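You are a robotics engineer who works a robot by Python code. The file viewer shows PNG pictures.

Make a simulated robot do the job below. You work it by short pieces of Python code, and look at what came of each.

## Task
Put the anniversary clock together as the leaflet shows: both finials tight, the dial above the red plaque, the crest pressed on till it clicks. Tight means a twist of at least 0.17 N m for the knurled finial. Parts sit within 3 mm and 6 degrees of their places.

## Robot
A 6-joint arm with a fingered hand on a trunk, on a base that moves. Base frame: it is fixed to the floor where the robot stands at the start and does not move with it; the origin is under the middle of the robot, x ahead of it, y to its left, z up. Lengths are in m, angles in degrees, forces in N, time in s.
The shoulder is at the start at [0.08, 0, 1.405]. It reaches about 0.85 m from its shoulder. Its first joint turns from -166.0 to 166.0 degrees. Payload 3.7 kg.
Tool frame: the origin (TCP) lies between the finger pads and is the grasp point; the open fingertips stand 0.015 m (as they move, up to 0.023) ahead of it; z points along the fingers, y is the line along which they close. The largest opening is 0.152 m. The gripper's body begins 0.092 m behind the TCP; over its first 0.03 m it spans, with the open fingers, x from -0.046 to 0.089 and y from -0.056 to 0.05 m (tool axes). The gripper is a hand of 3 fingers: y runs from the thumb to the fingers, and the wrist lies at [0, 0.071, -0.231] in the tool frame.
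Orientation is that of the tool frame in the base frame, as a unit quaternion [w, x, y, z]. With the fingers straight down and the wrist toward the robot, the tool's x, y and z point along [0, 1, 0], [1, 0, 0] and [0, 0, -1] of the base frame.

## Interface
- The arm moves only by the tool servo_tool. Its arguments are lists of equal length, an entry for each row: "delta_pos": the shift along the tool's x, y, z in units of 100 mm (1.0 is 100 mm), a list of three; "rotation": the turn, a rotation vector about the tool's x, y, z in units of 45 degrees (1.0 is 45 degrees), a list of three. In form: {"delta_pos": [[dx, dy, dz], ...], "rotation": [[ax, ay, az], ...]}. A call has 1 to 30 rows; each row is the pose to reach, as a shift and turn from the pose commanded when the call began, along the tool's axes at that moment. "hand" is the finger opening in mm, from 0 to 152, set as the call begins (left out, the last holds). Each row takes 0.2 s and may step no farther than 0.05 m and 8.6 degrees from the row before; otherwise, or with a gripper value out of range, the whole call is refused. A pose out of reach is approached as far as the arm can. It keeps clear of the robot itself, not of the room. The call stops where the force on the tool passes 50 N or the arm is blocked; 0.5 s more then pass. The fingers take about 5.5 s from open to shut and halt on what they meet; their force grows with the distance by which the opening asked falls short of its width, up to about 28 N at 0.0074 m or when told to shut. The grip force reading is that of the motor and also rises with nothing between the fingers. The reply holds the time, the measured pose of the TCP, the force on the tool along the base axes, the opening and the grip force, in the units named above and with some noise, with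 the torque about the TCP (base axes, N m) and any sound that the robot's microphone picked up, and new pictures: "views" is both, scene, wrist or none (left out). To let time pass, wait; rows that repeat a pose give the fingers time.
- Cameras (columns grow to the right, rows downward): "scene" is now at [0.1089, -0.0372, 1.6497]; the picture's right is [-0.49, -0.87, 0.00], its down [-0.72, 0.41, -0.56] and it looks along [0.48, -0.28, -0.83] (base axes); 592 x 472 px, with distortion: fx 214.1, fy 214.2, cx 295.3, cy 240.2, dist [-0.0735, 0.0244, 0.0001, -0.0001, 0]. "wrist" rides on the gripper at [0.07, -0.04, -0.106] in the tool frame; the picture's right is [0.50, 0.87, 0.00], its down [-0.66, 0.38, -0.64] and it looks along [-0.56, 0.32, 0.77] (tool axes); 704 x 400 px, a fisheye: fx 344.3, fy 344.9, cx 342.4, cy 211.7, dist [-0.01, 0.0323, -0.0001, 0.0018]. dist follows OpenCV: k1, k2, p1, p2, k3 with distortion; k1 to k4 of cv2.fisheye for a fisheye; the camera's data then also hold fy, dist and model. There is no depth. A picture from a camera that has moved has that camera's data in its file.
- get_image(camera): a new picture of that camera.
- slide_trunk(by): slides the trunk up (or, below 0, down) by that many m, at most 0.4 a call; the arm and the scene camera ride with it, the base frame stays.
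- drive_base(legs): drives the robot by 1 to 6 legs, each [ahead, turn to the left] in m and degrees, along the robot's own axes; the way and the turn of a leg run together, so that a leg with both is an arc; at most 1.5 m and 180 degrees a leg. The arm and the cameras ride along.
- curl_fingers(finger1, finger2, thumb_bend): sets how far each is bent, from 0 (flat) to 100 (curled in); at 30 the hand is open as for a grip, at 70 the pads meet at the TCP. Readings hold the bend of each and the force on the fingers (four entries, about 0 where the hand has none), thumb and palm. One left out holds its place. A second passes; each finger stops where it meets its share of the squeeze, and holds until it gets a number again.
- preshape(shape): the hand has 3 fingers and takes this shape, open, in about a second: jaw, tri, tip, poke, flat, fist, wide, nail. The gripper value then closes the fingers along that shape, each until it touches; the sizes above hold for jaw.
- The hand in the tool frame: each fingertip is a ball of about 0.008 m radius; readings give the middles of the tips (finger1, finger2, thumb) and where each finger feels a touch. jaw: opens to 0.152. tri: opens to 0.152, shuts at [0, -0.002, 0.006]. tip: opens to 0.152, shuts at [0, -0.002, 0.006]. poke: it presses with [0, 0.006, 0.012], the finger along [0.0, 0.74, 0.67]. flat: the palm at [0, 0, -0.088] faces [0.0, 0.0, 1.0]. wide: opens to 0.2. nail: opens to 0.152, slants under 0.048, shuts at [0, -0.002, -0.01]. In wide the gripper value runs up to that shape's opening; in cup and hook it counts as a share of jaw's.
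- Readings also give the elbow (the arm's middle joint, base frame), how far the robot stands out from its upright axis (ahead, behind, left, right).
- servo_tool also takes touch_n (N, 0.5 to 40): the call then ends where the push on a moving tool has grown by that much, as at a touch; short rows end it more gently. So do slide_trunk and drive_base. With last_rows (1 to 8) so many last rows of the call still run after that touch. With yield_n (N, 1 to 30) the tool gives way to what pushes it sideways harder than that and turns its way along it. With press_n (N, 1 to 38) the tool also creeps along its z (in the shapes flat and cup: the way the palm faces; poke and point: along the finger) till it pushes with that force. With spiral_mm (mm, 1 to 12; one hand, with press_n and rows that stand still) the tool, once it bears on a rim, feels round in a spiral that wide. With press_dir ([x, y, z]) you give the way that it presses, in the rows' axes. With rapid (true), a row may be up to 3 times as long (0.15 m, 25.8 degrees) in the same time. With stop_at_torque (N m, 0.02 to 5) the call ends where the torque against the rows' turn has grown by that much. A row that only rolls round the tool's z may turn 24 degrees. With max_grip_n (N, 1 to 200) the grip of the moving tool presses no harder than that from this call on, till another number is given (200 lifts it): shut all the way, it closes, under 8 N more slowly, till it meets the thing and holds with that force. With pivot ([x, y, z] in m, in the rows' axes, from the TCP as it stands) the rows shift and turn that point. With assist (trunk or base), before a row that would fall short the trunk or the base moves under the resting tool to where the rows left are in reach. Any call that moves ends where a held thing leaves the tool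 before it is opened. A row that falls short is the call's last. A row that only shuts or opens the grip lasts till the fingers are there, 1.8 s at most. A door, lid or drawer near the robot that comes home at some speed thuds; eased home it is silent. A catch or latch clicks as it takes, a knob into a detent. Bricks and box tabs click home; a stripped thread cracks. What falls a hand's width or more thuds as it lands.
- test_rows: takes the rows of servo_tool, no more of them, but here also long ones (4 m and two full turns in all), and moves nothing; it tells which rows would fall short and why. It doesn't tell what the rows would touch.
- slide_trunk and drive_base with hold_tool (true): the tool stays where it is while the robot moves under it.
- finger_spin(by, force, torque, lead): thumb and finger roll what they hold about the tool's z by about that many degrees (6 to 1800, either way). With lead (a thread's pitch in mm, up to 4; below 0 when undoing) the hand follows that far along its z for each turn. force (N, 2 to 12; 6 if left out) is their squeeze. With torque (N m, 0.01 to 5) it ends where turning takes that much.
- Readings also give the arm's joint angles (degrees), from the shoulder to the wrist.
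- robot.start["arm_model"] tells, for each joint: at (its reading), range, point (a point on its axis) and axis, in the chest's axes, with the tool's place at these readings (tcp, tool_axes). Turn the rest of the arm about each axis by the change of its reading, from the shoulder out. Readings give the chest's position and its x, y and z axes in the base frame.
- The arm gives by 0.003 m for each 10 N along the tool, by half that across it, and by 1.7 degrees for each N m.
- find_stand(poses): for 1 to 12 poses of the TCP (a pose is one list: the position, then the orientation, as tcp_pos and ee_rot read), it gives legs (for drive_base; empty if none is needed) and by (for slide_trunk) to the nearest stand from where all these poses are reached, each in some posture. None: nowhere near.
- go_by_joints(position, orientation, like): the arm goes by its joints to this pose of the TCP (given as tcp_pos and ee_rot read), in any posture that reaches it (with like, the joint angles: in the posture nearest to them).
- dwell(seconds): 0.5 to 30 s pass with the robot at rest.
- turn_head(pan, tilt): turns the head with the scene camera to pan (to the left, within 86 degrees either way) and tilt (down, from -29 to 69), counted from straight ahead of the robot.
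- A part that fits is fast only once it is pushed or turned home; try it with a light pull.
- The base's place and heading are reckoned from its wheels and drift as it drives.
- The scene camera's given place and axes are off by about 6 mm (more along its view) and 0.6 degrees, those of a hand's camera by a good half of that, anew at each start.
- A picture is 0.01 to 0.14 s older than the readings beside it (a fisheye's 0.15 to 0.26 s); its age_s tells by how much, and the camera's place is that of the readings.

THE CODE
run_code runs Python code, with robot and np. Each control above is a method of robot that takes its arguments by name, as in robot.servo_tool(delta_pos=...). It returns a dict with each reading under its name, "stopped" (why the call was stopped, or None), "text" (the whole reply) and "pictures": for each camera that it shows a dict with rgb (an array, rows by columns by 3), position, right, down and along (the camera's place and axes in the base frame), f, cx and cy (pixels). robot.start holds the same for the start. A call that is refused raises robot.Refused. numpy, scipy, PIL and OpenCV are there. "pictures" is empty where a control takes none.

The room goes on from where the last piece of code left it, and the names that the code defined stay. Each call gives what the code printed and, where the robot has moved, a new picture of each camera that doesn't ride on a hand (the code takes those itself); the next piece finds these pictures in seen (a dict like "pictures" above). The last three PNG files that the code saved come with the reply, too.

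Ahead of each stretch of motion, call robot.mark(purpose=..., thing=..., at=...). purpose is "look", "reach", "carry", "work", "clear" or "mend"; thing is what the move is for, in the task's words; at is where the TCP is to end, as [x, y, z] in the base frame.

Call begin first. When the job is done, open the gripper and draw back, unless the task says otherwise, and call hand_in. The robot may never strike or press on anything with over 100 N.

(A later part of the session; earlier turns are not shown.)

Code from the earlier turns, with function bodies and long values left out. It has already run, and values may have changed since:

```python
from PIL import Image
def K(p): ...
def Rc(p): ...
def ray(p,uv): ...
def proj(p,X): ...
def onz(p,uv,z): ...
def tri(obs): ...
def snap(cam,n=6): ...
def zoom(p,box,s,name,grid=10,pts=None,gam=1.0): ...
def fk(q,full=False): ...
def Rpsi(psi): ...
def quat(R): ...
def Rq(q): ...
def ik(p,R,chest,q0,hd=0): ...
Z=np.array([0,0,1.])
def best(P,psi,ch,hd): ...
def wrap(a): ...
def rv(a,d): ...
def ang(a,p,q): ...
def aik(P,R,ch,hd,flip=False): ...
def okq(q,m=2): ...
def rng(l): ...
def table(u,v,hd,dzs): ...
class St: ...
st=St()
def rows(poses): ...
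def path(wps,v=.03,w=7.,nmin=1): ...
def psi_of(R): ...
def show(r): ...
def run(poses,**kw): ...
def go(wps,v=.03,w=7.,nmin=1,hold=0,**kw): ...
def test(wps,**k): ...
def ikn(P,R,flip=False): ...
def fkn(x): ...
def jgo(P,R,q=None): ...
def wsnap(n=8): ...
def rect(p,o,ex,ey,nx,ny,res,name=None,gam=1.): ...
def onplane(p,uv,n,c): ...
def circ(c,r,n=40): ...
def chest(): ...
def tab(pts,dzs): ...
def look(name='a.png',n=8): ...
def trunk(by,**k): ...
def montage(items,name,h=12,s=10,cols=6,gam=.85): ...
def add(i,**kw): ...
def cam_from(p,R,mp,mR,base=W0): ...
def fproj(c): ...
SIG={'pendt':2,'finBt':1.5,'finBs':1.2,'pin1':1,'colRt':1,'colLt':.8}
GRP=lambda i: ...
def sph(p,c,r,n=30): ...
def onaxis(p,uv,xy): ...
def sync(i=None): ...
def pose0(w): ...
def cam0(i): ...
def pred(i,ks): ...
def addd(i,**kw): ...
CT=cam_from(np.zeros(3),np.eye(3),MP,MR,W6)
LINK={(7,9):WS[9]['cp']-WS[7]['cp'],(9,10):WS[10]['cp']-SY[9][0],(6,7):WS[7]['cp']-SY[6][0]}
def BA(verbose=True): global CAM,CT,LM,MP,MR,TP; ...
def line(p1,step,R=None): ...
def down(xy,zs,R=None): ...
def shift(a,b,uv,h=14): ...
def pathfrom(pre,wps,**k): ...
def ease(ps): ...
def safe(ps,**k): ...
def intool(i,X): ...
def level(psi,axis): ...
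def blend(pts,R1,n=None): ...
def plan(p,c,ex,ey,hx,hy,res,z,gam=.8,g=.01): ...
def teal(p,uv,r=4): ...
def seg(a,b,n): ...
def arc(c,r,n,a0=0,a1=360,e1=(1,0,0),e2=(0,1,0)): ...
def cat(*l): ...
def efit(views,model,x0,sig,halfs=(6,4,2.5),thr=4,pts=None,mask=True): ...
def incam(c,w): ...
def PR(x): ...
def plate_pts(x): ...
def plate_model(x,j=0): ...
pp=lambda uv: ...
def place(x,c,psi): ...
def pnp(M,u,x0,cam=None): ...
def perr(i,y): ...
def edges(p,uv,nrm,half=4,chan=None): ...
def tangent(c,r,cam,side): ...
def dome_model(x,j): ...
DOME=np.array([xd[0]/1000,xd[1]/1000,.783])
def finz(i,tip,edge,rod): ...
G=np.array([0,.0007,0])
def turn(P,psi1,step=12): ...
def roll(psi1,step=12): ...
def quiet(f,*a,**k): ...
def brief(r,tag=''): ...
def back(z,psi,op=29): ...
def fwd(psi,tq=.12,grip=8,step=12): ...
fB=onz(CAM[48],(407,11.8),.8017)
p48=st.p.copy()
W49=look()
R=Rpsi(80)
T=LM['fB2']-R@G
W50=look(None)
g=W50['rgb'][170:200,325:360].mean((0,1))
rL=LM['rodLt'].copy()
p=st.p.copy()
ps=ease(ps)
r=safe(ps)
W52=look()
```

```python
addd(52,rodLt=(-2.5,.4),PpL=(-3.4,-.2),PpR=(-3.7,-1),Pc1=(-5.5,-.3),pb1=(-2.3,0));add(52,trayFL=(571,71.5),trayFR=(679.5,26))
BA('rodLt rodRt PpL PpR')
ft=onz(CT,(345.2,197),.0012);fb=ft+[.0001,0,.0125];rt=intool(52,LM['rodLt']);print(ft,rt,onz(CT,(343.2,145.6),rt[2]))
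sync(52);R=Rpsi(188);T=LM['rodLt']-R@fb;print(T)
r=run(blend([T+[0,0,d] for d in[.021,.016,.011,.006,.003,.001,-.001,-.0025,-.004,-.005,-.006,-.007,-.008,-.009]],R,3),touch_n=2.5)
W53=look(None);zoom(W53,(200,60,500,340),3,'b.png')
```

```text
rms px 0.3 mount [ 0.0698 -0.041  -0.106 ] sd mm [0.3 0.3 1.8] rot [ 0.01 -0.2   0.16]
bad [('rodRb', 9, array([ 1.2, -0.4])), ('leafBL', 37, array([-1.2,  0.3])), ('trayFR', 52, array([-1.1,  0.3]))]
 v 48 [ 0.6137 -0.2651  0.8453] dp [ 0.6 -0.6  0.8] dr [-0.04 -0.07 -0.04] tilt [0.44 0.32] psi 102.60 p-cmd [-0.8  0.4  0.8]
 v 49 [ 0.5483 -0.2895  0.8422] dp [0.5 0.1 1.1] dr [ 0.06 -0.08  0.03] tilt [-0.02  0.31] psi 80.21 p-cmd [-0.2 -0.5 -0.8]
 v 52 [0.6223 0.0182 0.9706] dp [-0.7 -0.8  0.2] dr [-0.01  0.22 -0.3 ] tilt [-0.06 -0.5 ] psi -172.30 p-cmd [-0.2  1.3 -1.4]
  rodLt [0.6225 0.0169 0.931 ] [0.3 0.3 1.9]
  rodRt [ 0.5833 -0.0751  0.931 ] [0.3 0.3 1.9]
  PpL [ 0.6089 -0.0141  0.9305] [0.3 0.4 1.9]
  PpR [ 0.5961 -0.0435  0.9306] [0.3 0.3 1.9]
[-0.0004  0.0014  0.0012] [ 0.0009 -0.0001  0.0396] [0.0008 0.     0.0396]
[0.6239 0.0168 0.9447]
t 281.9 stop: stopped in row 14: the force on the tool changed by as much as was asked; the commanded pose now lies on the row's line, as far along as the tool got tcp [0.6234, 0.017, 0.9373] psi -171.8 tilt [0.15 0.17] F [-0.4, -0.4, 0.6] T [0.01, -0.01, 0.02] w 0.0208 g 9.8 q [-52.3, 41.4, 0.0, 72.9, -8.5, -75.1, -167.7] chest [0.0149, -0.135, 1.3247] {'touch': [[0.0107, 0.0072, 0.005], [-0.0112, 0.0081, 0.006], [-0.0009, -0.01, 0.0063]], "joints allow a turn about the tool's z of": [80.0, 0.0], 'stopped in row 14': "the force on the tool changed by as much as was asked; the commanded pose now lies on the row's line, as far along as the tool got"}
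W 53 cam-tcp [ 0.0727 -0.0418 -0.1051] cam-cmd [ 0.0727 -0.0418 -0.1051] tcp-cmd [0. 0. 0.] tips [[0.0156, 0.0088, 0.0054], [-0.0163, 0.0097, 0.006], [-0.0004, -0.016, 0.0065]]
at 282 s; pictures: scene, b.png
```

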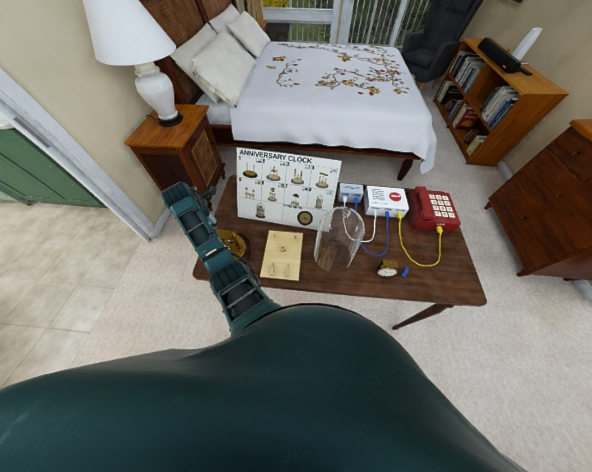

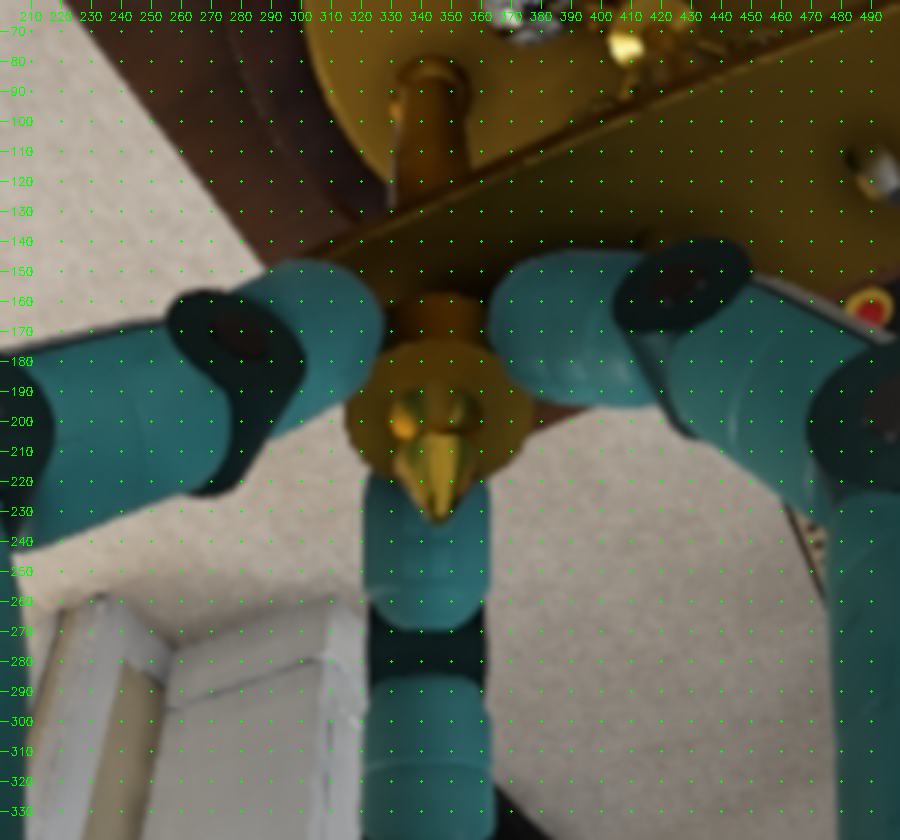

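```python
st.p=np.array([T[0],T[1],.9372]);st.R=R
robot.mark(purpose='work',thing='finial',at=[rL[0],rL[1],.935])
Pc=np.array([.6229,.0167,.937])
ro=roll(108,10);ps=[(st.p+(Pc-st.p)*(i+1)/len(ro),R) for i,(_,R) in enumerate(ro)]
r=safe(ps,max_grip_n=8,stop_at_torque=.12)
if not r['stopped']:
    r=back(.9366,189);brief(r,'back')
W54=look(None);zoom(W54,(200,60,500,340),3,'b.png')
```

```text
t 284.8 stop: None tcp [0.6237, 0.0154, 0.9376] psi 108.3 tilt [0.23 0.04] F [-2.4, -2.0, 3.0] T [-0.04, 0.05, 0.03] w 0.0205 g 7.9 q [-57.8, 61.3, 0.0, 31.0, -40.0, -97.2, -84.9] chest [0.0136, -0.1368, 1.325] {'touch': [[0.0117, 0.0062, 0.0063], [-0.0105, 0.007, 0.0056], [-0.0006, -0.0106, 0.0062]], "joints allow a turn about the tool's z of": [0.0, -80.0]}
back t 288.4 psi 189.4 [0.6246, 0.0189, 0.9363] F [-0.3, 0.5, 0.9] T [-0.03, 0.02, -0.04] w 0.0287 g 0.1  
W 54 cam-tcp [ 0.0726 -0.0389 -0.1045] cam-cmd [ 0.0708 -0.0412 -0.104 ] tcp-cmd [ 0.0017  0.0022 -0.0003] tips [[0.0198, 0.011, 0.0057], [-0.0201, 0.0101, 0.0068], [0.0009, -0.0227, 0.0062]]
at 288 s; pictures: scene, b.png
```

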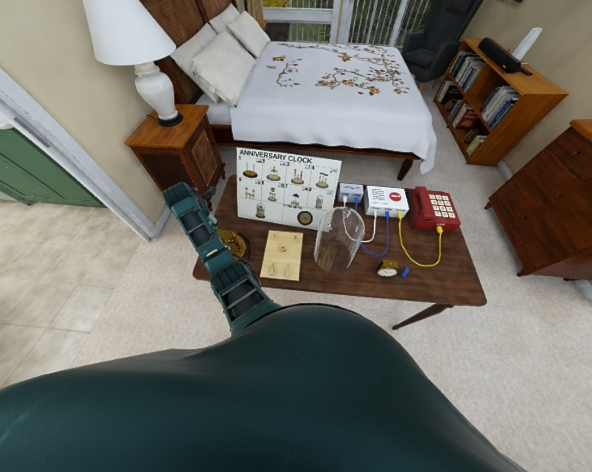

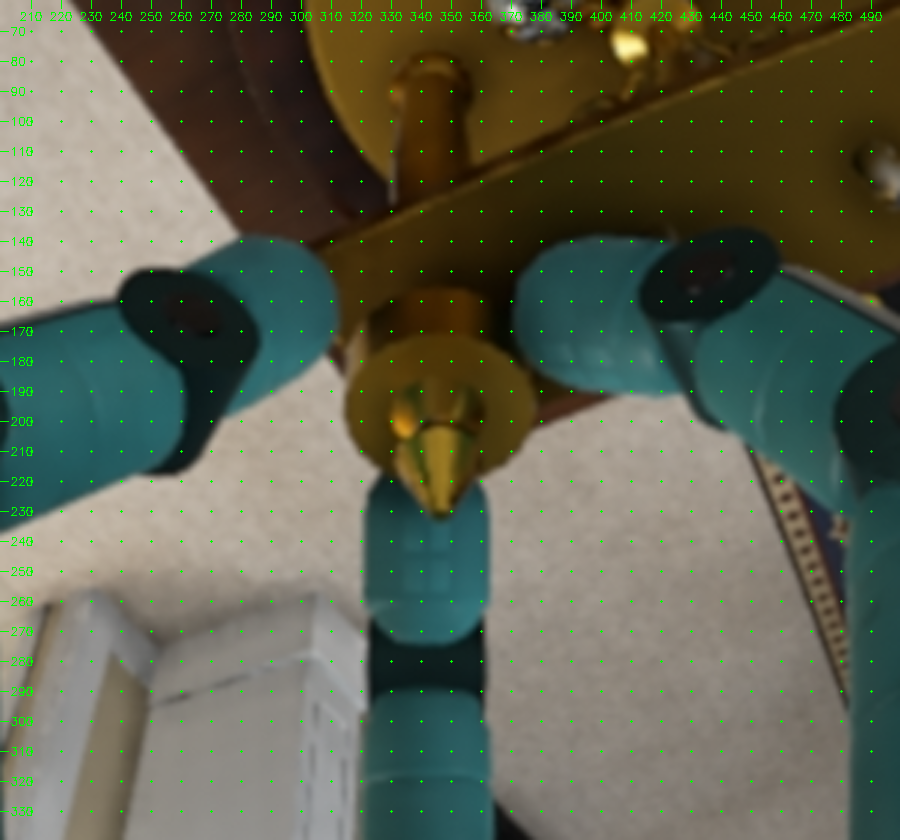

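```python
st.p=st.p+[.0013,.0007,0];Pc=np.array([.6227,.0168,.9366])
def fwd(psi,tq=.12,grip=8,step=12):
    p=np.array([Pc[0],Pc[1],st.p[2]]);r=quiet(run,[(st.p.copy(),st.R)]+[(p,R) for _,R in roll(psi,step)],hand=0,max_grip_n=grip,stop_at_torque=tq)
    if r['stopped']: st.p=p;st.R=Rpsi(psi_of(Rq(r['ee_rot'])))
    return r
for k in range(10):
    if k:
        r=back(max(.9366-.0001*k,.935),189);brief(r,'back')
        if r['stopped']:break
    r=fwd(113);brief(r,'turn')
    if r['stopped'] or np.linalg.norm(r['contact_force'])>4.5 or abs(r['torque'][2])>.09:break
W55=look()
```

```text
turn t 291.2 psi 113.2 [0.6226, 0.0164, 0.9346] F [1.1, -1.2, -0.2] T [-0.02, -0.04, 0.02] w 0.0201 g 8.3  
back t 294.1 psi 189.1 [0.6217, 0.017, 0.9359] F [-0.4, 2.0, 1.5] T [-0.06, 0.03, -0.05] w 0.0286 g 0.1  
turn t 297.1 psi 113.2 [0.6211, 0.0161, 0.9353] F [-0.6, 0.9, 0.0] T [0.03, -0.04, 0.01] w 0.0216 g 5.4  
back t 300.6 psi 189.1 [0.6227, 0.0162, 0.9367] F [2.6, 0.8, 2.4] T [-0.07, 0.05, 0.03] w 0.0283 g 0.0  
turn t 303.4 psi 113.1 [0.621, 0.0171, 0.9348] F [-0.8, 2.2, 0.2] T [-0.02, 0.01, -0.02] w 0.0191 g 7.6  
back t 306.4 psi 189.3 [0.6215, 0.0165, 0.9372] F [-0.6, 1.6, 2.1] T [-0.01, 0.03, 0.03] w 0.0281 g 0.0  
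turn t 309.2 psi 113.0 [0.6202, 0.0173, 0.9354] F [1.8, 2.7, -0.8] T [0.02, -0.02, 0.02] w 0.0197 g 7.9  
back t 311.9 psi 189.4 [0.6217, 0.0161, 0.9364] F [-0.1, 2.2, 1.7] T [-0.04, 0.03, 0.01] w 0.0283 g 0.1  
turn t 314.8 psi 113.3 [0.6205, 0.0168, 0.9349] F [1.6, 2.4, 0.5] T [0.01, 0.0, 0.03] w 0.0193 g 8.0  
back t 317.7 psi 189.4 [0.6215, 0.0167, 0.9357] F [-0.5, 1.6, 1.4] T [-0.04, 0.02, -0.06] w 0.0284 g 0.1  
turn t 320.6 psi 113.1 [0.6202, 0.0169, 0.9347] F [-0.4, 2.4, 1.2] T [-0.01, 0.04, 0.03] w 0.0192 g 8.2  
back t 323.2 psi 188.9 [0.622, 0.0162, 0.9358] F [0.4, 1.6, 1.2] T [-0.03, 0.03, -0.01] w 0.0274 g 0.1  
turn t 326.1 psi 113.1 [0.622, 0.016, 0.9347] F [0.5, 2.3, 0.4] T [0.01, -0.01, 0.01] w 0.0202 g 6.1  
back t 328.8 psi 189.3 [0.6227, 0.017, 0.9368] F [-0.7, 1.8, 2.6] T [-0.04, 0.05, -0.03] w 0.0273 g 0.0  
turn t 331.6 psi 113.0 [0.6213, 0.0184, 0.9347] F [0.9, 2.4, -0.6] T [0.06, 0.0, 0.0] w 0.0206 g 7.0  
back t 334.4 psi 189.3 [0.6213, 0.0167, 0.9354] F [0.7, 2.7, 1.8] T [-0.03, 0.0, 0.01] w 0.0291 g 0.0  
turn t 337.4 psi 113.1 [0.6219, 0.0164, 0.9343] F [0.9, 2.3, 1.2] T [-0.03, -0.02, 0.01] w 0.0205 g 8.2  
back t 340.1 psi 189.5 [0.6218, 0.0171, 0.9363] F [-0.3, 2.1, 2.7] T [-0.02, 0.05, 0.0] w 0.0272 g 0.1  
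turn t 342.9 psi 113.0 [0.6205, 0.0151, 0.9357] F [0.8, 1.7, 0.9] T [0.04, 0.02, 0.03] w 0.019 g 8.0  
W 55 cam-tcp [ 0.0684 -0.0401 -0.1051] cam-cmd [ 0.0716 -0.0413 -0.1045] tcp-cmd [-0.0022 -0.0017  0.    ] tips [[0.0151, 0.0087, 0.0056], [-0.0163, 0.0099, 0.0068], [0.0002, -0.0175, 0.0051]]
at 343 s; pictures: scene, a.png
```

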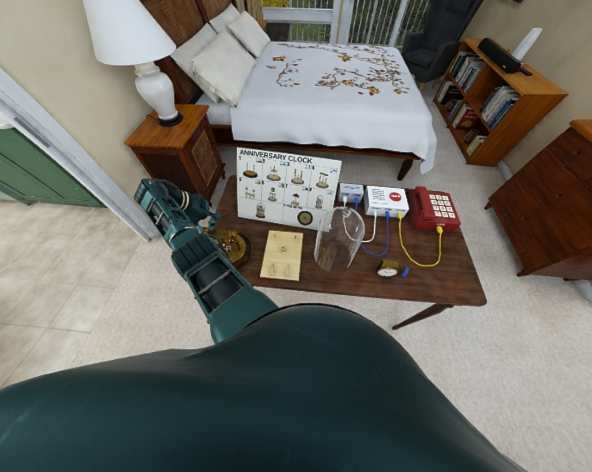

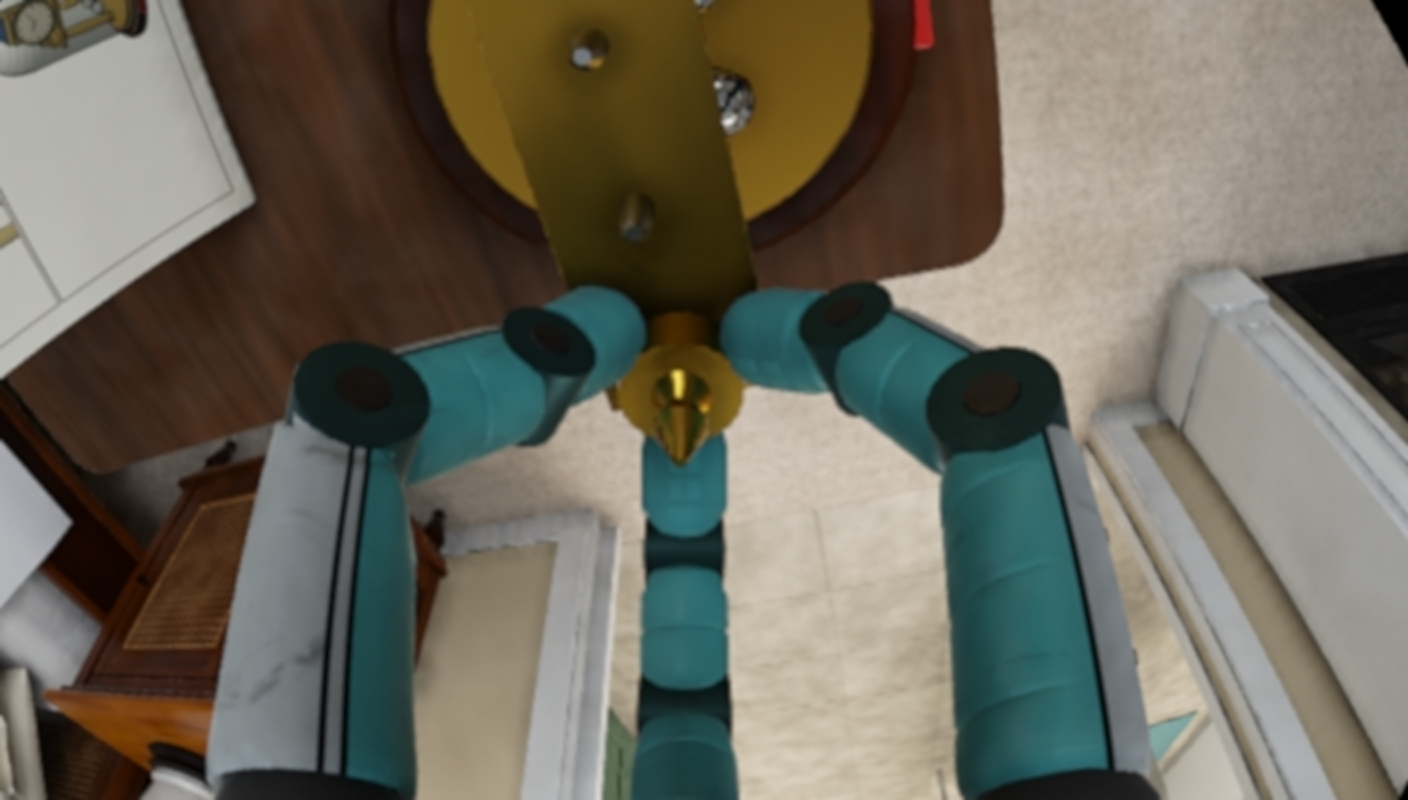

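```python
st.p=st.p+[-.0008,-.0007,-.0003]
for k in range(16):
    r=back(.9357,188);brief(r,'back')
    if r['stopped']:break
    r=fwd(113);brief(r,'turn')
    if r['stopped'] or np.linalg.norm(r['contact_force'])>4.5 or abs(r['torque'][2])>.09:break
W56=look(None);zoom(W56,(200,60,500,340),3,'b.png',gam=.7)
```

```text
back t 345.6 psi 188.4 [0.6231, 0.0173, 0.9363] F [0.7, 1.4, 1.4] T [-0.01, 0.06, 0.01] w 0.0288 g 0.0  
turn t 349.1 psi 113.1 [0.622, 0.0165, 0.9352] F [-1.3, -1.0, 0.3] T [-0.02, 0.02, 0.02] w 0.0202 g 8.2  
back t 352.2 psi 188.4 [0.6241, 0.0174, 0.9358] F [2.2, 1.1, 2.2] T [-0.06, -0.02, 0.06] w 0.0284 g 0.0  
turn t 355.3 psi 113.3 [0.6225, 0.0165, 0.9356] F [1.1, 1.3, -0.1] T [0.0, -0.03, 0.05] w 0.0202 g 6.0  
back t 358.0 psi 188.4 [0.6231, 0.0172, 0.9361] F [0.7, 1.7, 2.1] T [-0.06, 0.04, -0.01] w 0.0274 g 0.1  
turn t 361.4 psi 113.3 [0.6222, 0.0178, 0.9347] F [-1.8, 0.9, 0.4] T [0.02, 0.03, 0.02] w 0.0184 g 5.9  
back t 364.1 psi 188.6 [0.6235, 0.0175, 0.9361] F [0.9, 1.8, 1.6] T [-0.06, 0.03, -0.02] w 0.0286 g 0.1  
turn t 367.0 psi 113.3 [0.6223, 0.0157, 0.9345] F [-0.9, -0.5, 0.2] T [0.01, 0.01, 0.01] w 0.022 g 7.8  
back t 369.6 psi 188.3 [0.6224, 0.0166, 0.9363] F [1.5, 1.2, 0.5] T [-0.06, 0.02, 0.02] w 0.0289 g 0.0  
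turn t 372.9 psi 113.4 [0.623, 0.0168, 0.9347] F [-1.4, -1.7, -0.3] T [-0.01, 0.01, 0.05] w 0.0224 g 7.4  
back t 376.0 psi 188.0 [0.623, 0.0177, 0.9368] F [1.3, 1.3, 2.3] T [-0.01, 0.03, 0.05] w 0.0284 g 0.1  
turn t 378.9 psi 113.3 [0.6214, 0.0164, 0.9342] F [1.1, 1.8, -0.5] T [0.02, 0.02, -0.02] w 0.021 g 7.8  
back t 381.4 psi 188.4 [0.6224, 0.0175, 0.937] F [0.5, 2.1, 2.1] T [-0.09, 0.04, -0.04] w 0.0282 g 0.0  
turn t 384.1 psi 113.3 [0.6215, 0.0162, 0.9343] F [0.5, 2.0, -0.3] T [0.03, -0.02, -0.01] w 0.0232 g 5.6  
back t 386.5 psi 188.5 [0.6233, 0.0175, 0.9354] F [-0.3, 0.7, 0.0] T [-0.06, 0.02, 0.01] w 0.0293 g 0.0  
turn t 389.9 psi 113.2 [0.6222, 0.016, 0.9341] F [-1.5, -1.5, -0.8] T [0.02, 0.02, -0.02] w 0.0232 g 5.1  
back t 393.1 psi 188.0 [0.6222, 0.0173, 0.9366] F [1.8, 2.0, 1.8] T [-0.07, 0.01, 0.03] w 0.0285 g 0.0  
turn t 395.9 psi 113.2 [0.6223, 0.0182, 0.935] F [-0.3, 0.7, 0.9] T [0.02, 0.0, 0.07] w 0.0205 g 7.7  
back t 398.4 psi 188.4 [0.6227, 0.018, 0.9358] F [0.4, 0.9, 2.2] T [-0.07, 0.02, 0.0] w 0.028 g 0.0  
turn t 401.4 psi 137.8 [0.6226, 0.0172, 0.9345] F [0.1, 0.0, 1.1] T [-0.01, -0.01, 0.05] w 0.0219 g 8.5 stopped in row 7: the torque grew by the amount asked; the commanded pose is now the measured one 
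W 56 cam-tcp [ 0.0712 -0.0422 -0.107 ] cam-cmd [ 0.0715 -0.0416 -0.1055] tcp-cmd [-0.0001  0.0004 -0.0012] tips [[0.0151, 0.0093, 0.0059], [-0.0154, 0.0088, 0.0061], [0.0008, -0.0182, 0.0059]]
at 401 s; pictures: scene, b.png
```

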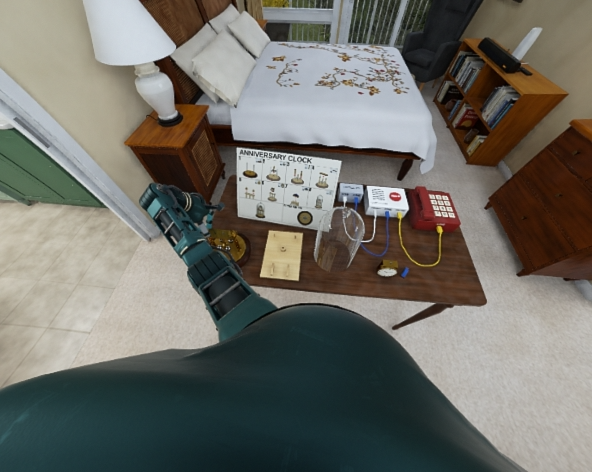

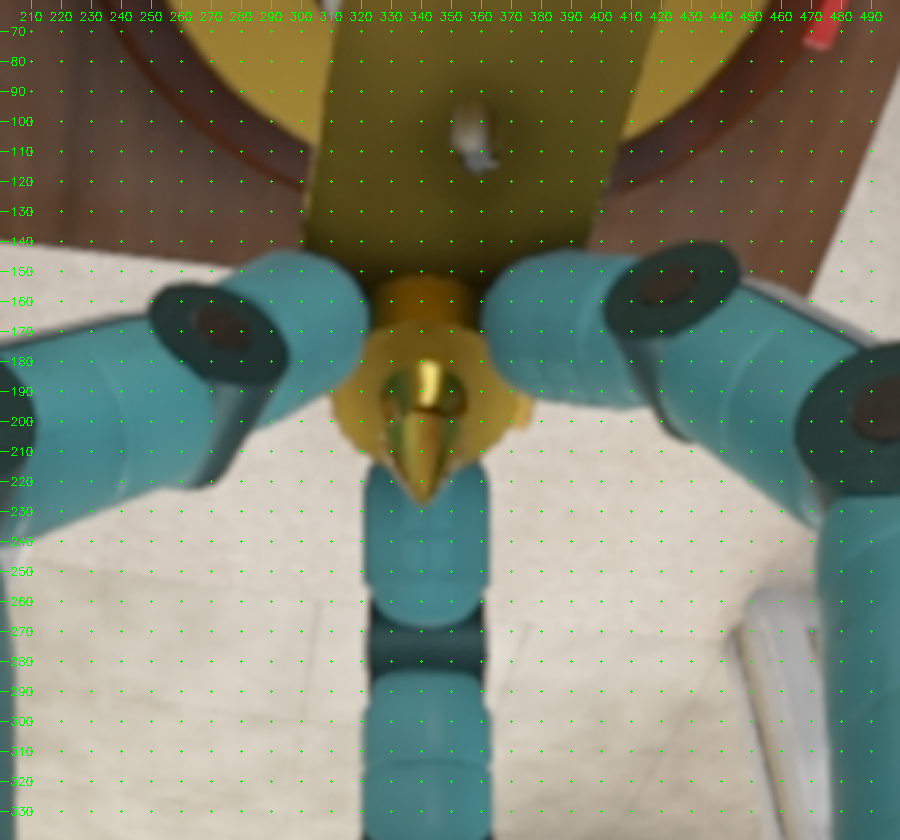

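```python
st.p[2]=.935
r=fwd(114,tq=.22,grip=15,step=4);brief(r,'tight')
if not r['stopped'] and r['torque'][2]<.24:
    r=back(.9345,168);brief(r,'back')
    r=fwd(122,tq=.3,grip=15,step=4);brief(r,'tight')
print(r['text'][-300:]);W57=look(None);zoom(W57,(200,60,500,340),3,'b.png',gam=.7)
```

```text
tight t 403.8 psi 114.2 [0.6225, 0.0168, 0.9344] F [-0.4, 1.2, 0.4] T [0.01, -0.02, 0.26] w 0.0212 g 14.8  
0.0, -70.0]
trunk travel left (down, up): [-0.685, 0.155]
robot x, y, heading: [0.0163, -0.1345, -30.7]
stands out: [0.5, 0.268, 0.541, 0.304]
chest position: [0.0152, -0.1345, 1.3247]
chest axes: [[0.8568, -0.5157, 0.0], [0.5157, 0.8568, -0.0006], [0.0003, 0.0005, 1.0]]
head pan, tilt: [14.9, 58.1]
W 57 cam-tcp [ 0.0707 -0.0417 -0.1062] cam-cmd [ 0.0715 -0.0417 -0.1051] tcp-cmd [-0.0002  0.     -0.0006] tips [[0.0146, 0.0081, 0.005], [-0.0154, 0.0088, 0.0061], [0.0, -0.017, 0.0048]]
at 404 s; pictures: scene, b.png
```

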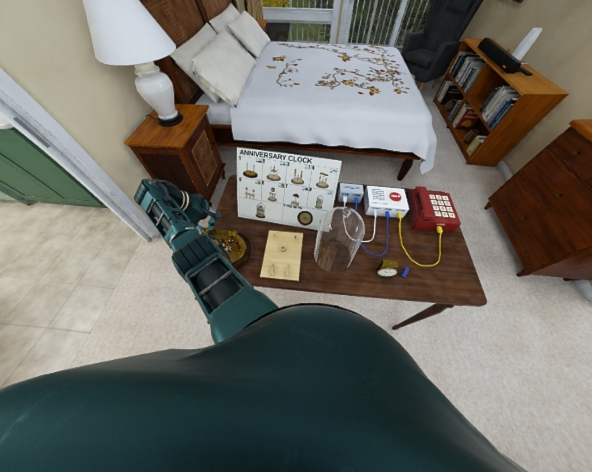

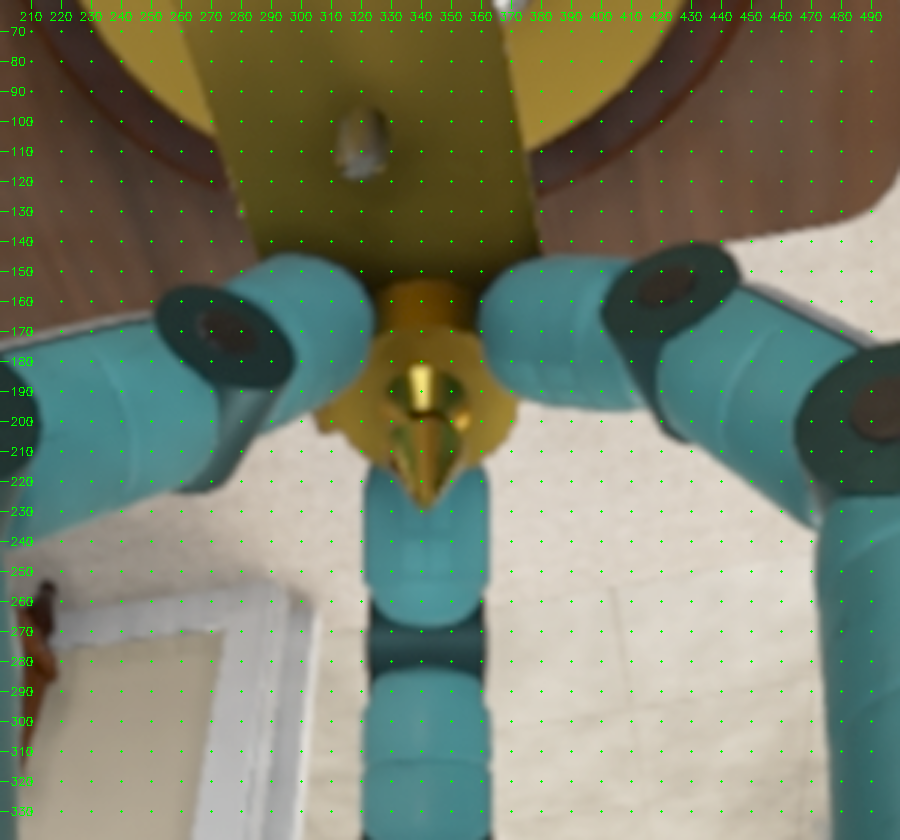

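```python
r=robot.dwell(seconds=.5);st.r=r;brief(r)
```

```text
t 404.3 psi 114.5 [0.6225, 0.0168, 0.9344] F [-0.8, 1.6, 0.1] T [0.03, 0.01, 0.24] w 0.0212 g 15.0
at 404 s; pictures: scene
```

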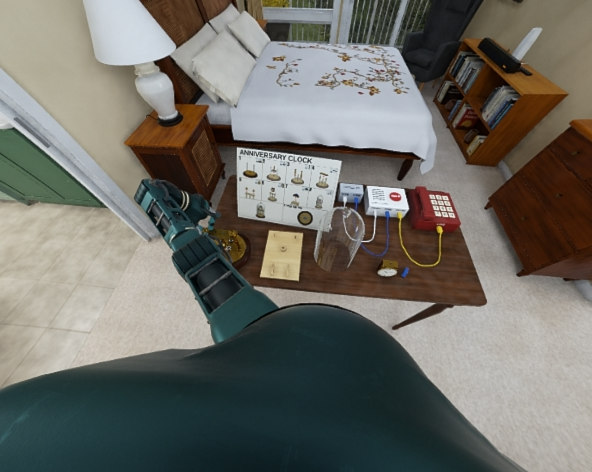

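```python
S5=snap('scene',16)
BLp,BRp=LM['leafBL'],LM['leafBR'];ex=(BRp-BLp)/np.linalg.norm(BRp-BLp);bk=np.cross(Z,ex);up=Z*np.cos(np.radians(25))+bk*np.sin(np.radians(25))
nl=np.cross(ex,up);cc=onplane(CAM[48],(88,90),nl,nl@BLp)
a=rect(CAM[48],cc-.04*ex+.04*up,ex,-up,800,800,.0001,gam=.8)
cc=onplane(CAM[13],(26,135),nl,nl@BLp);b=rect(CAM[13],cc-.02*ex+.013*up,ex,-up,400,400,.0001,gam=.8)
cc=onplane(CAM[22],(80,112),nl,nl@BLp);c=rect(CAM[22],cc-.03*ex+.03*up,ex,-up,400,400,.00015,gam=.8)
Image.fromarray(np.hstack([a,np.vstack([b,c])])).save('a.png')
zoom(S5,(360,245,425,290),20,'b.png',5,gam=.7)
zoom(S5,(195,195,375,290),8,'c.png',10,gam=.7,pts=proj(S5,[LM[k] for k in 'trayFL trayFR trayBL trayBR leafBL leafBR hold rodRt'.split()]))
```

```text
at 404 s; pictures: a.png, b.png, c.png
```

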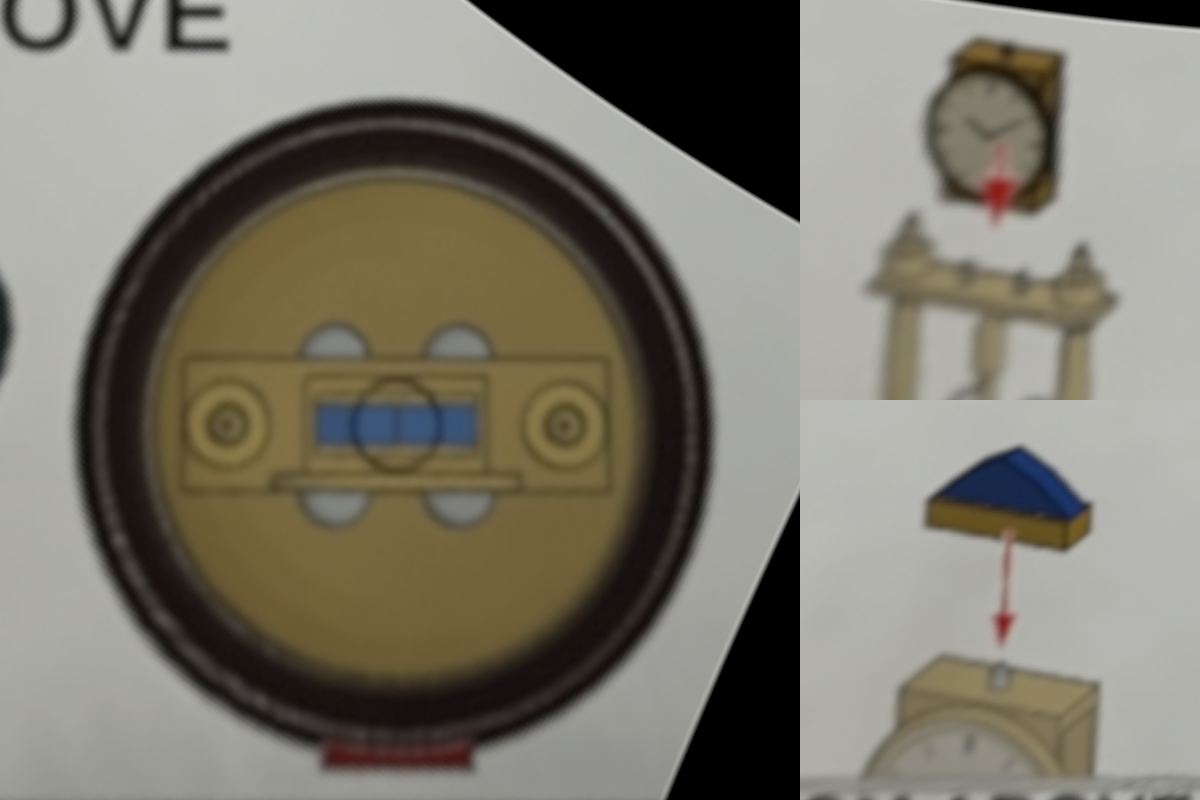

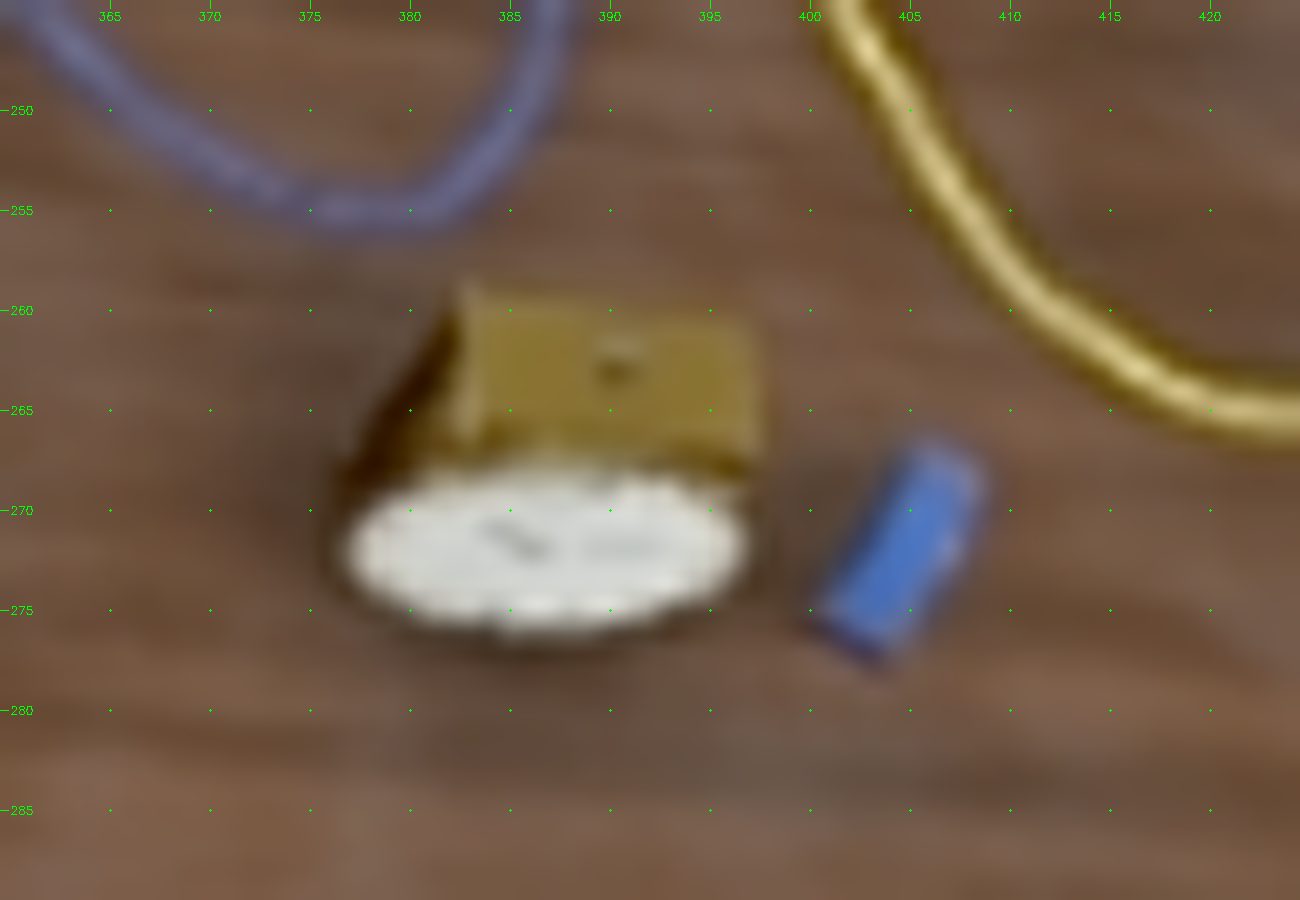

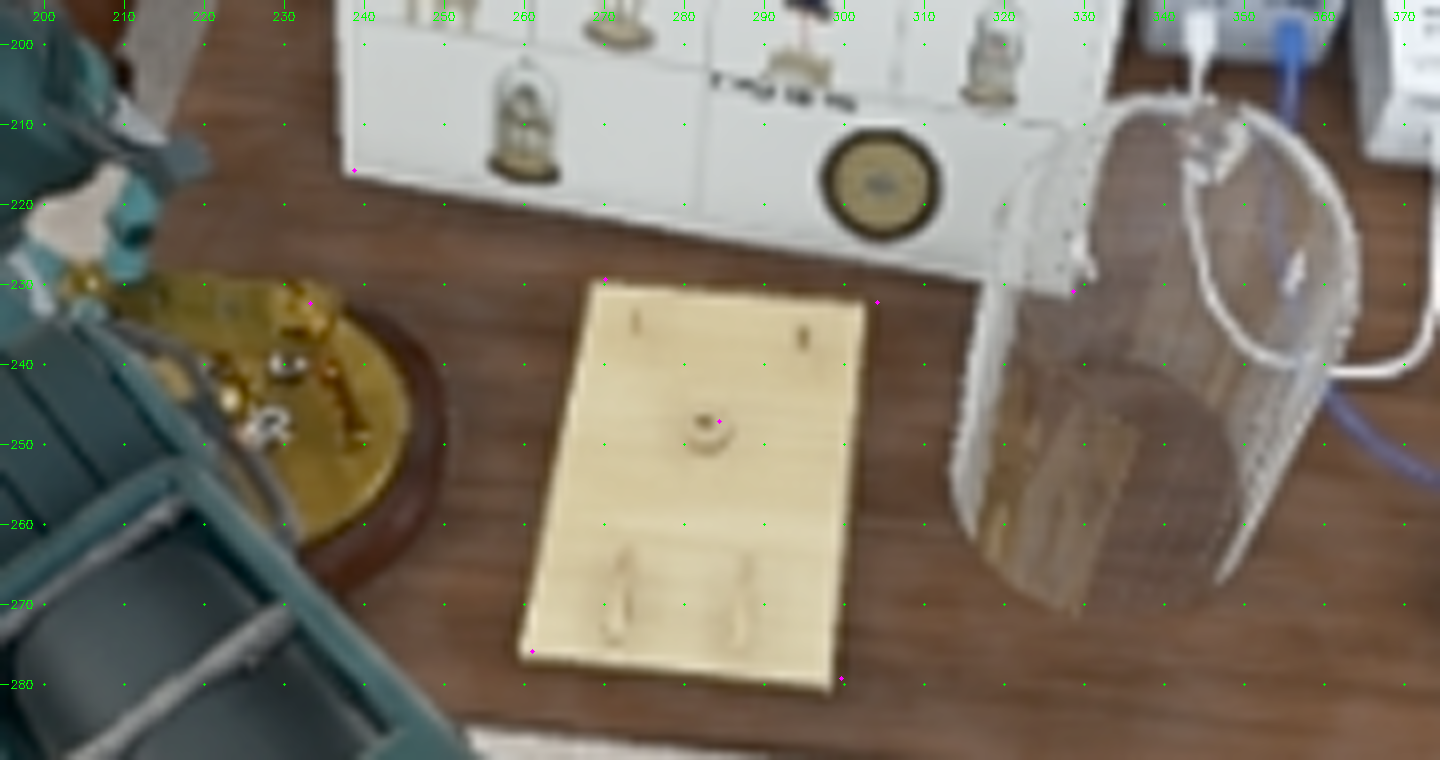

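```python
bi=np.array([1.5,-.9])
cs=onz(S5,np.array([(382.5,258.8),(397,260.3),(397.6,267.3),(382.6,266)])+bi,.859);mv=cs.mean(0);print(cs,mv)
ce=onz(S5,np.array([(407.3,267),(402,277)])+bi,.793);cr=ce.mean(0);print(cr,np.degrees(np.arctan2(*(ce[0]-ce[1])[[1,0]])))
def handpts(op=.04):
    r=.008+op/2;P=[];
    for a in(30,150,270):
        e=np.array([np.cos(np.radians(a)),np.sin(np.radians(a)),0])
        for rr,z,s in[(r,.006,.009),(r+.01,-.015,.01),(max(.058,min(r+.028,.07)),-.048,.013),(.04,-.09,.014)]:P.append([*(e*rr+[0,0,z]),s])
    P+=[[0,0,-.12,.052],[0,.02,-.16,.055],[0,.071,-.231,.055],[.075,-.044,-.112,.021]]
    return np.array(P)
def domeclear(p,R,q=None,op=.04,extra=None):
    H=handpts(op)
    if extra is not None:H=np.vstack([H,extra])
    X=H[:,:3]@R.T+p;s=H[:,3]
    if q is not None:
        _,_,J=fkn(q);off=p-fkn(q)[0];t=np.linspace(0,1,6)[:,None];X=np.vstack([X,J[3]+(J[5]-J[3])*t+off]);s=np.r_[s,[.06]*6]
    zc=np.clip(X[:,2],.78,.985);d=np.linalg.norm(X-np.c_[np.tile(DOME[:2],(len(X),1)),zc],axis=1)-.0745
    d=np.minimum(d,np.linalg.norm(X-[DOME[0],DOME[1],1.068],axis=1)-.02)
    return (d-s).min()
def audit(ps,dz=0,op=.04,extra=None):
    for p,R in ps:
        q=ikn(p-[0,0,dz],R);print(p.round(3),round(psi_of(R)),None if q is None else q.round(0),round(domeclear(p,R,q,op,extra),3))
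sv=(st.p,st.R);st.p=np.array([.6227,.0168,1.005]);st.R=Rpsi(114)
wp=[([.5,-.1,.985],125),([.345,-.26,.93],125),([.275,-.41,.92],103),([.29,-.55,.925],98),([mv[0],mv[1],.915],98)]
audit(path(wp,v=.04),.07,.065);st.p,st.R=sv
```

```text
[[ 0.3662 -0.5898  0.859 ]
 [ 0.3449 -0.6401  0.859 ]
 [ 0.3187 -0.6273  0.859 ]
 [ 0.3394 -0.5758  0.859 ]] [ 0.3423 -0.6083  0.859 ]
[ 0.3119 -0.6874  0.793 ] -54.067227548788814
[0.608 0.003 1.004] 115 [-56.  53.  48. -40. -99. -97.] 0.306
[ 0.58  -0.023  1.   ] 118 [ -55.   43.   68.  -41. -104. -106.] 0.273
[ 0.551 -0.05   0.995] 120 [ -53.   36.   81.  -41. -106. -114.] 0.241
[ 0.523 -0.077  0.99 ] 123 [ -51.   29.   92.  -41. -107. -120.] 0.211
[ 0.496 -0.104  0.984] 125 [ -49.   23.  102.  -40. -107. -125.] 0.183
[ 0.467 -0.131  0.976] 125 [ -47.   17.  109.  -39. -107. -128.] 0.158
[ 0.439 -0.157  0.965] 125 [ -44.   11.  115.  -38. -105. -130.] 0.137
[ 0.411 -0.183  0.953] 125 [ -40.    5.  121.  -36. -103. -132.] 0.113
[ 0.384 -0.211  0.942] 125 [ -35.   -0.  125.  -34.  -99. -134.] 0.091
[ 0.36  -0.239  0.934] 125 [ -29.   -5.  128.  -31.  -95. -138.] 0.073
[ 0.338 -0.27   0.929] 123 [ -21.   -8.  130.  -28.  -92. -142.] 0.059
[ 0.316 -0.304  0.925] 118 [ -12.  -10.  130.  -26.  -90. -144.] 0.057
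[ 0.295 -0.339  0.923] 113 [  -3.  -10.  130.  -24.  -87. -147.] 0.067
[ 0.28  -0.376  0.921] 108 [   6.   -8.  128.  -22.  -86. -150.] 0.083
[ 0.275 -0.414  0.92 ] 103 [  12.   -5.  124.  -21.  -85. -151.] 0.076
[ 0.277 -0.453  0.921] 101 [  18.    0.  119.  -19.  -84. -154.] 0.06
[ 0.28  -0.494  0.923] 100 [  22.    6.  112.  -17.  -82. -156.] 0.053
[ 0.286 -0.533  0.925] 99 [  25.   12.  105.  -17.  -80. -157.] 0.055
[ 0.297 -0.566  0.924] 98 [  26.   17.   96.  -16.  -77. -157.] 0.061
[ 0.325 -0.595  0.919] 98 [  25.   24.   85.  -17.  -73. -154.] 0.06
[ 0.342 -0.608  0.915] 98 [  24.   27.   78.  -18.  -70. -152.] 0.062
at 404 s; pictures: none, as the robot has not moved
```

```python
robot.mark(purpose='clear',thing='finial',at=[.6227,.0168,1.005])
r=run([(st.p,st.R)],hand=36)
trunk(.07);W58=look('b.png')
robot.mark(purpose='reach',thing='movement with the dial',at=[mv[0],mv[1],.85])
r=safe(ease(path(wp,v=.036)),hand=66);W59=look()
```

```text
t 405.7 stop: None tcp [0.6222, 0.0159, 0.935] psi 114.0 tilt [0.45 0.1 ] F [0.3, 0.7, 0.0] T [-0.01, 0.02, 0.01] w 0.0357 g 0.0 q [-57.9, 57.0, 0.0, 40.2, -40.4, -96.9, -92.1] chest [0.015, -0.135, 1.3248] {'mean force': [-0.06, 0.35, -0.38], "joints allow a turn about the tool's z of": [10.0, -70.0]}
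t 407.0 stop: None tcp [0.6216, 0.0175, 1.0043] psi 114.0 tilt [ 0.47 -0.02] F [-0.1, 0.2, -0.2] T [0.02, 0.05, 0.0] w 0.0367 g 0.0 q [-57.9, 57.0, 0.0, 39.7, -40.4, -96.6, -91.8] chest [0.0163, -0.1343, 1.3953] {}
W 58 cam-tcp [ 0.0705 -0.0432 -0.1048] cam-cmd [ 0.072  -0.0417 -0.1032] tcp-cmd [-0.0011  0.0007 -0.0012] tips [[0.0232, 0.0129, 0.0055], [-0.0236, 0.0129, 0.0057], [-0.0002, -0.0261, 0.0058]]
t 412.1 stop: None tcp [0.3385, -0.6075, 0.9124] psi 97.8 tilt [0.2  0.47] F [-0.3, 0.1, -0.6] T [-0.02, -0.03, 0.01] w 0.0662 g 0.1 q [24.9, 25.1, 0.0, 81.5, -17.2, -70.8, -153.2] chest [0.0158, -0.1342, 1.3952] {"joints allow a turn about the tool's z of": [110.0, -10.0]}
W 59 cam-tcp [ 0.0694 -0.0398 -0.1054] cam-cmd [ 0.0737 -0.0391 -0.1022] tcp-cmd [-0.0038  0.0008 -0.0026] tips [[0.0353, 0.0205, 0.0056], [-0.0365, 0.0209, 0.006], [0.0001, -0.0409, 0.0063]]
at 412 s; pictures: scene, b.png, a.png
```

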